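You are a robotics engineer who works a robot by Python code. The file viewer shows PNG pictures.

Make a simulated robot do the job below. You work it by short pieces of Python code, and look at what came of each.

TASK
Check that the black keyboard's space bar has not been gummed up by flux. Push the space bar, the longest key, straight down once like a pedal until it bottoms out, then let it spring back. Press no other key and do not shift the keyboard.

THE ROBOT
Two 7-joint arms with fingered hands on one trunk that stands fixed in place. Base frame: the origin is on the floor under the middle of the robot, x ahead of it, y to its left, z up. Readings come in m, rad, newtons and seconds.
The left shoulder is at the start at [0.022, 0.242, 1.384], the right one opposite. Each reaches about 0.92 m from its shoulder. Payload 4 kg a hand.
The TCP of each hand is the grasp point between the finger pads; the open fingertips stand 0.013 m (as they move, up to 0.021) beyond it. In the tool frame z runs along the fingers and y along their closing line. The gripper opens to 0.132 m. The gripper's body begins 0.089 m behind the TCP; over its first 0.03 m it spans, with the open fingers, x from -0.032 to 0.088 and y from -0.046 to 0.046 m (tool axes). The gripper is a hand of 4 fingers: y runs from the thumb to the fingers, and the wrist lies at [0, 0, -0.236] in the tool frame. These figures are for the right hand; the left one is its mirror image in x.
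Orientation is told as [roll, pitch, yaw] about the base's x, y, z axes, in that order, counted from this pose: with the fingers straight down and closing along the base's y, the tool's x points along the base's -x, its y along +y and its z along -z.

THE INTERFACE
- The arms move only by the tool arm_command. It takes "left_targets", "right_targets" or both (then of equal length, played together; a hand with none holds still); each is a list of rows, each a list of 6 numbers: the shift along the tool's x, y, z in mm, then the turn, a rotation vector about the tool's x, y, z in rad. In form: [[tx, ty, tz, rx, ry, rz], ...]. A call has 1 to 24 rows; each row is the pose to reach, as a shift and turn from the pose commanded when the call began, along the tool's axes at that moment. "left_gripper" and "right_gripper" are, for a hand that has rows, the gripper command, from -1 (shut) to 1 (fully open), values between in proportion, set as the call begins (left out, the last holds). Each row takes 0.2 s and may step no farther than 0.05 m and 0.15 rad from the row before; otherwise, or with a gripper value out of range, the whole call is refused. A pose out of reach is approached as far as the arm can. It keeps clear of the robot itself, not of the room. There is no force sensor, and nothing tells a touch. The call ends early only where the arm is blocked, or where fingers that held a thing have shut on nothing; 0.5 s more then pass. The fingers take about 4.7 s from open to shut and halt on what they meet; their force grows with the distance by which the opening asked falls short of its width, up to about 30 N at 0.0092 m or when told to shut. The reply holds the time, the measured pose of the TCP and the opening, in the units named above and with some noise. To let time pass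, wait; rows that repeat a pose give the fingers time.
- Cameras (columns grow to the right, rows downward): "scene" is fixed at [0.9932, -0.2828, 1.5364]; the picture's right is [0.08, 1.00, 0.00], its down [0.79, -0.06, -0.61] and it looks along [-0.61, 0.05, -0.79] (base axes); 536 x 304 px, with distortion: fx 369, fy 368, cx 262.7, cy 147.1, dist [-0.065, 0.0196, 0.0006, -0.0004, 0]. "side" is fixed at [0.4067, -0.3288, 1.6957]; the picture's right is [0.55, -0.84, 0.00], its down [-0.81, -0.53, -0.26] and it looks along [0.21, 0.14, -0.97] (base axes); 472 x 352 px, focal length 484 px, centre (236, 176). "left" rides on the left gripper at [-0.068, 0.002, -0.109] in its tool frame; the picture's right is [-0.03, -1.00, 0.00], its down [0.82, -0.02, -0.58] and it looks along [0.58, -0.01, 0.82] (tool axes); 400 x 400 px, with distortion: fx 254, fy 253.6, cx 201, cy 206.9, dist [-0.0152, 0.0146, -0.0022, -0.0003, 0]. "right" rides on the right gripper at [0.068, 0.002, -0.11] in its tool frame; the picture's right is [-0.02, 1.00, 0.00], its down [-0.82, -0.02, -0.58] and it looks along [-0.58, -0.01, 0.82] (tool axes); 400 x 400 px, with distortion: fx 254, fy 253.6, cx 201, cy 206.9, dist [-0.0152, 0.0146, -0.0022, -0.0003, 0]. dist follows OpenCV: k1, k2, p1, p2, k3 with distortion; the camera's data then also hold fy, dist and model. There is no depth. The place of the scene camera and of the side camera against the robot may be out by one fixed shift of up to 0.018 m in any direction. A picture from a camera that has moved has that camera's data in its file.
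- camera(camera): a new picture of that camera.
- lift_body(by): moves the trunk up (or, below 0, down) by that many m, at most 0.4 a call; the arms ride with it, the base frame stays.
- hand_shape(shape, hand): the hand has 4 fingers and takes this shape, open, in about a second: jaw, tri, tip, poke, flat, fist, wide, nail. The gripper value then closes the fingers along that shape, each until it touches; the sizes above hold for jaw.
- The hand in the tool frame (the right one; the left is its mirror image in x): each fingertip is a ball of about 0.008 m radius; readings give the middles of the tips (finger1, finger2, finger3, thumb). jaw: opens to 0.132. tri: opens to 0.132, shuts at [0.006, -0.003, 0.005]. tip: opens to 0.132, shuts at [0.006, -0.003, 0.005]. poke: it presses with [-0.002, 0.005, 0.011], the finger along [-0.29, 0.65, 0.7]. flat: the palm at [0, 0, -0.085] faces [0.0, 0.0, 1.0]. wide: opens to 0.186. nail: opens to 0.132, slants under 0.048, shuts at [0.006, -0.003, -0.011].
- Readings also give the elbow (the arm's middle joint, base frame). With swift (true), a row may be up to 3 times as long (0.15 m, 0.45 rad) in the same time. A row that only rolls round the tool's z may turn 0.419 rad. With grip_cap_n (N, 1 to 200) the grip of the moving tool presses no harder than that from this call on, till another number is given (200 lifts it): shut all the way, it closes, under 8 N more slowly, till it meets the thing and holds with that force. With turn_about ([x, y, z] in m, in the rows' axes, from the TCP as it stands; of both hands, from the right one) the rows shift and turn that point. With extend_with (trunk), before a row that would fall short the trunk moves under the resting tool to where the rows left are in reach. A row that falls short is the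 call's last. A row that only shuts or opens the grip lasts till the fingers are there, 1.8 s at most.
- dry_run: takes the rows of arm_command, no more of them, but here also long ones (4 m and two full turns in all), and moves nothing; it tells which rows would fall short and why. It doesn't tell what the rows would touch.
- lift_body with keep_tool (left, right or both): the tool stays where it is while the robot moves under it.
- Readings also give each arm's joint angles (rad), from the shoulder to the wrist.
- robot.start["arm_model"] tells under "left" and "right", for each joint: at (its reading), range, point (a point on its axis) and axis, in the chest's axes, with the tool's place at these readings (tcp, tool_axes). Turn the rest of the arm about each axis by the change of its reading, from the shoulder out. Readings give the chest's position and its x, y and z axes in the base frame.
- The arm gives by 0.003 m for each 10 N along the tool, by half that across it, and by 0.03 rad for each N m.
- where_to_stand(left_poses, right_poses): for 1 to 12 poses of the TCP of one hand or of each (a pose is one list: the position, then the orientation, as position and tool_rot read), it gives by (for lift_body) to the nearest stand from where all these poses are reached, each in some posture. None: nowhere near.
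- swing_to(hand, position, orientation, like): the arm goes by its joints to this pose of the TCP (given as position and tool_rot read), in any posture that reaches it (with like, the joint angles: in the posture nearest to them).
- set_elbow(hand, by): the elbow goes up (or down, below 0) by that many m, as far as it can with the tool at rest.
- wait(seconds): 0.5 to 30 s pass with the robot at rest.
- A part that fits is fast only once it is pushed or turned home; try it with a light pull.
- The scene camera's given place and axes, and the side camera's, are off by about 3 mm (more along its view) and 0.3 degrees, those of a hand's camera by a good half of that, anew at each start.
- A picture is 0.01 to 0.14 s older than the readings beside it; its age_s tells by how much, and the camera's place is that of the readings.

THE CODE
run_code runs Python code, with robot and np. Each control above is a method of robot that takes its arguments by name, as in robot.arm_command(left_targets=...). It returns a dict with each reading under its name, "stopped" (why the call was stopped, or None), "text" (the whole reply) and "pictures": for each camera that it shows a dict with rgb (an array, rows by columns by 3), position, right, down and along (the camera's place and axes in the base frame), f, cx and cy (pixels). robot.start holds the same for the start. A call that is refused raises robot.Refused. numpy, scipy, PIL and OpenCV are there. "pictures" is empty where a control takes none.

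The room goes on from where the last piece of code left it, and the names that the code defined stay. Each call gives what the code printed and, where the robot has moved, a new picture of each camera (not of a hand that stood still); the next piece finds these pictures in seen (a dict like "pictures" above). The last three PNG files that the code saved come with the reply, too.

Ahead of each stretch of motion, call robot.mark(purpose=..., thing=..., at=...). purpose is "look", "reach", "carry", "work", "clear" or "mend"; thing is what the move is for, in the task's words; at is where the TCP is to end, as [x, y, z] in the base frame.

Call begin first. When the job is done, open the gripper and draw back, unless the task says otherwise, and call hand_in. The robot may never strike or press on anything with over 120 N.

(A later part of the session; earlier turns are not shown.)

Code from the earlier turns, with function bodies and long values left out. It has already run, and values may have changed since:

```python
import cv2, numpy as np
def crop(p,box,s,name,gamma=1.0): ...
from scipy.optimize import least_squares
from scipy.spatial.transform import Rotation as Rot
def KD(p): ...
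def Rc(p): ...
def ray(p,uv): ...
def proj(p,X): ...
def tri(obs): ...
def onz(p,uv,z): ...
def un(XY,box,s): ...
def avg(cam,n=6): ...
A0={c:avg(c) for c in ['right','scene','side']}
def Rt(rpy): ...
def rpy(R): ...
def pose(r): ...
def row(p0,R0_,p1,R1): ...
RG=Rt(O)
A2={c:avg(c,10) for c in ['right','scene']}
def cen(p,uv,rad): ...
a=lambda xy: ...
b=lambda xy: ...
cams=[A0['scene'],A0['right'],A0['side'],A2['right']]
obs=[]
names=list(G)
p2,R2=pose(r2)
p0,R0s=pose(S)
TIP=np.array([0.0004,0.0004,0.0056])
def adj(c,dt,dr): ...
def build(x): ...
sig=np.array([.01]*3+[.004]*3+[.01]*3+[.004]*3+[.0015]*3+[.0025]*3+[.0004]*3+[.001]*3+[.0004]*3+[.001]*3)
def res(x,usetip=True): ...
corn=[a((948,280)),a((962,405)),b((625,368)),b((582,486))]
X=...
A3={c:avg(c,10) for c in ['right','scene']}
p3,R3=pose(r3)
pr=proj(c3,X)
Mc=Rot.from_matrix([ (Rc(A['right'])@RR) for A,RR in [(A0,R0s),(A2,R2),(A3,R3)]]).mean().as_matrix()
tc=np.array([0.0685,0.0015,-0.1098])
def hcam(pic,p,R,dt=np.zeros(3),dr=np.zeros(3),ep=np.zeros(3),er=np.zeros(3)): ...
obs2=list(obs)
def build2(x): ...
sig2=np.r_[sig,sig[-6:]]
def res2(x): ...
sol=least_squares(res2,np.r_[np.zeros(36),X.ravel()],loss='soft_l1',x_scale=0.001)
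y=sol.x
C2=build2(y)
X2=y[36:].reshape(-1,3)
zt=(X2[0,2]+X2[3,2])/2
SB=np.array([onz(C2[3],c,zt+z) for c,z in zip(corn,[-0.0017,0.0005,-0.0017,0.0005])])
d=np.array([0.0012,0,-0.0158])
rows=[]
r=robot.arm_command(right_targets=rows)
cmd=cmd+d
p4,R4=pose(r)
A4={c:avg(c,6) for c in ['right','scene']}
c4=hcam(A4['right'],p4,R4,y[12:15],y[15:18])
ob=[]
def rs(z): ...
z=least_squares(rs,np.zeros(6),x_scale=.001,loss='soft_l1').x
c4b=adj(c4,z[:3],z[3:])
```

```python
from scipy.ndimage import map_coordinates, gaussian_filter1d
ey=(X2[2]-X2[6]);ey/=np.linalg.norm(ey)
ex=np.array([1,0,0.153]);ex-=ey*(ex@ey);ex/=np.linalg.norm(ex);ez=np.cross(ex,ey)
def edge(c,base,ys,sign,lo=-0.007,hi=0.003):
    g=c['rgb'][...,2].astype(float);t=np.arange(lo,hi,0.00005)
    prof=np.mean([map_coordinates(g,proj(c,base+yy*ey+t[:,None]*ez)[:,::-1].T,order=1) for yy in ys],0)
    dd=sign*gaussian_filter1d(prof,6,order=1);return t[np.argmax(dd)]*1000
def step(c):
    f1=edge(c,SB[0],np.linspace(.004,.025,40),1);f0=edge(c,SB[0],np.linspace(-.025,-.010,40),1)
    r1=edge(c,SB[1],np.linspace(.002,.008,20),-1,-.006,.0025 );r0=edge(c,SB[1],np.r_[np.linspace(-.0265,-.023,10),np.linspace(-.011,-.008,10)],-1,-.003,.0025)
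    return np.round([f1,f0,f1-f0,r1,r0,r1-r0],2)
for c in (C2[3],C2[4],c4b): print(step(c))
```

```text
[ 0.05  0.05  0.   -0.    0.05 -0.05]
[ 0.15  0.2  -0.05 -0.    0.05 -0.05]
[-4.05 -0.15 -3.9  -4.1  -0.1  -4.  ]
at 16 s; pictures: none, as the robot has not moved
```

```python
path=[(0,0,4),(0,0,13),(0,0,30),(-8,0,56),(-26,0,86),(-50,0,113),(-72,0,132),(-85,0,142),(-88,0,144)]
end=cmd+np.array(path[-1])/1000
robot.mark(purpose="clear",thing="space bar",at=end.tolist())
r=robot.arm_command(right_targets=[[*map(float,RG.T@np.array(q,float)),0,0,0] for q in path]); cmd=end
print(r['stopped'],r['right_position'],r['right_fingertips'])
p5,R5=pose(r)
A5={c:avg(c,8) for c in ['right','scene','side']}
c5=hcam(A5['right'],p5,R5,y[12:15],y[15:18])
print('step',step(c5))
for j,cn in ((0,'scene'),(2,'side')):
    ds=[]
    for k,v in zip(names,X2):
        u=proj(C2[j],v)[0];c0=cen(A0[cn],u,4.5);c1=cen(A5[cn],u,4.5)
        if c0 is not None and c1 is not None: ds.append(c1-c0)
    print(cn,len(ds),np.median(ds,0).round(2),np.abs(ds).max(0).round(2))
crop(A5['right'],(110,90,300,180),7,'a.png',0.45)
```

```text
None [0.617, -0.3996, 0.9423] [[0.0173, 0.0113, -0.033], [-0.0178, 0.0111, -0.033], [-0.0179, -0.0115, -0.0329], [0.0007, -0.0005, 0.0063]]
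step [1.7  1.7  0.   1.45 1.15 0.3 ]
scene 19 [-0. -0.] [0.06 0.02]
side 19 [-0. -0.] [0.02 0.02]
at 19 s; pictures: scene, right, side, a.png
```

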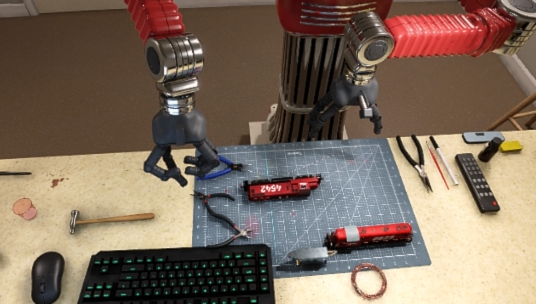

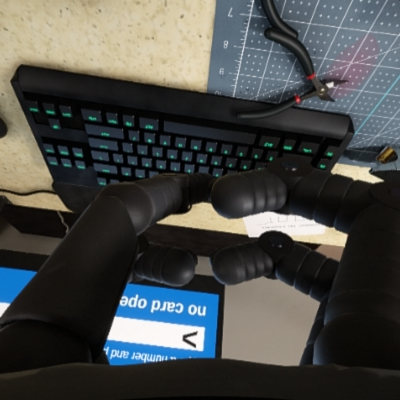

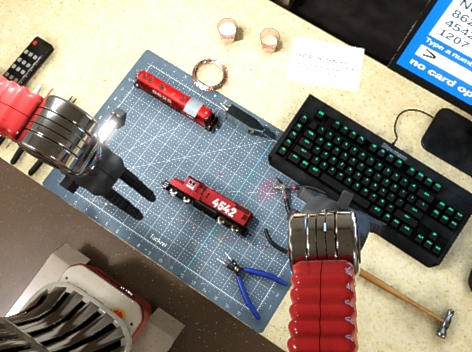

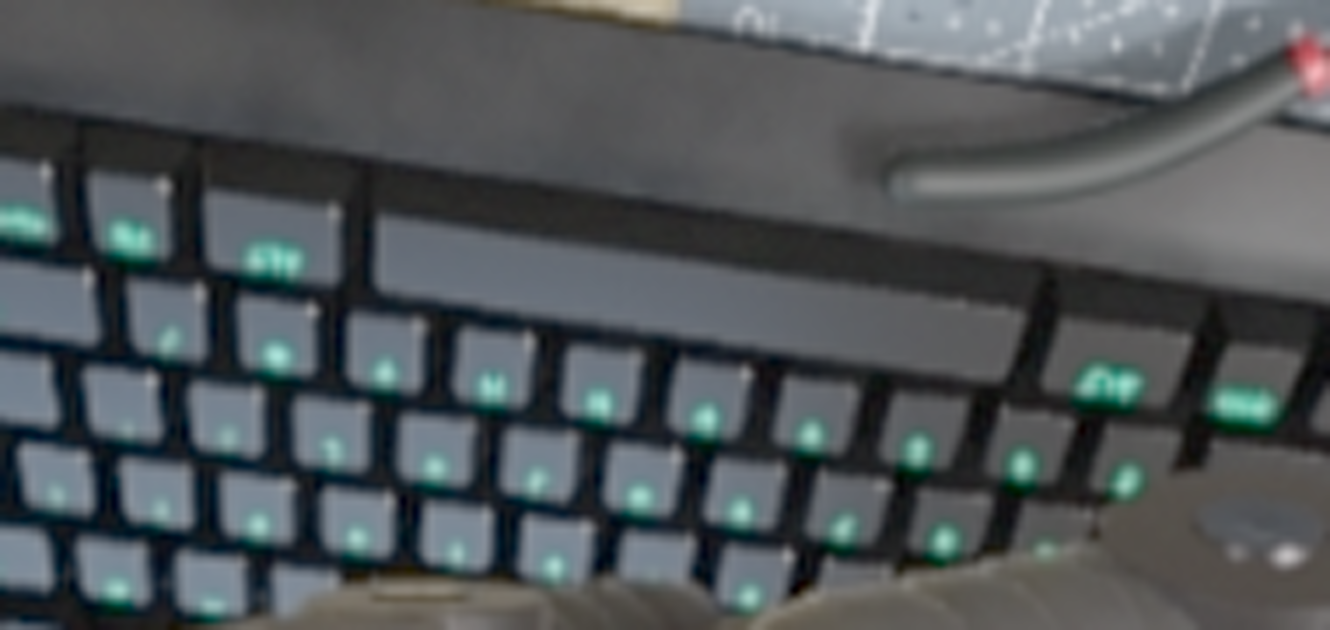

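```python
robot.mark(purpose="clear",thing="space bar",at=cmd.tolist())
r=robot.hand_shape(shape="jaw",hand="right")
print(r['stopped'],r['right_position'],r['right_width'])
```

```text
None [0.617, -0.3995, 0.9427] 0.1303
at 19 s; pictures: scene, right, side
```

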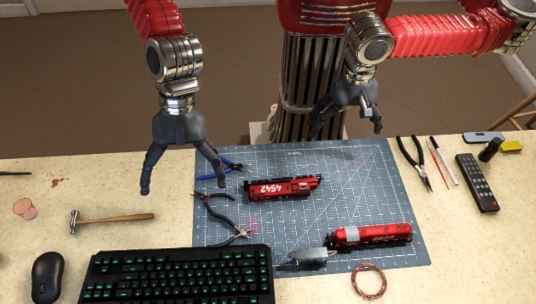

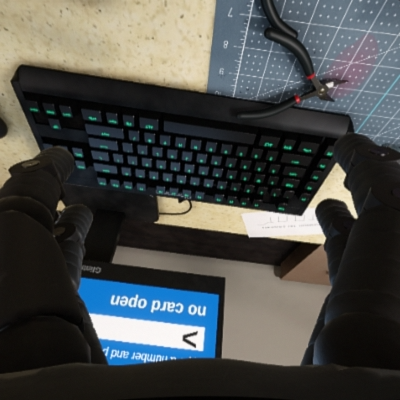

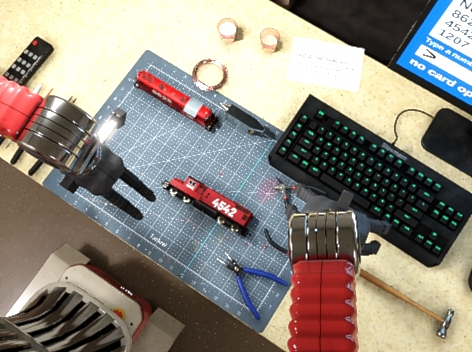

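Request:
hand_in()

```text
Handed in.
```

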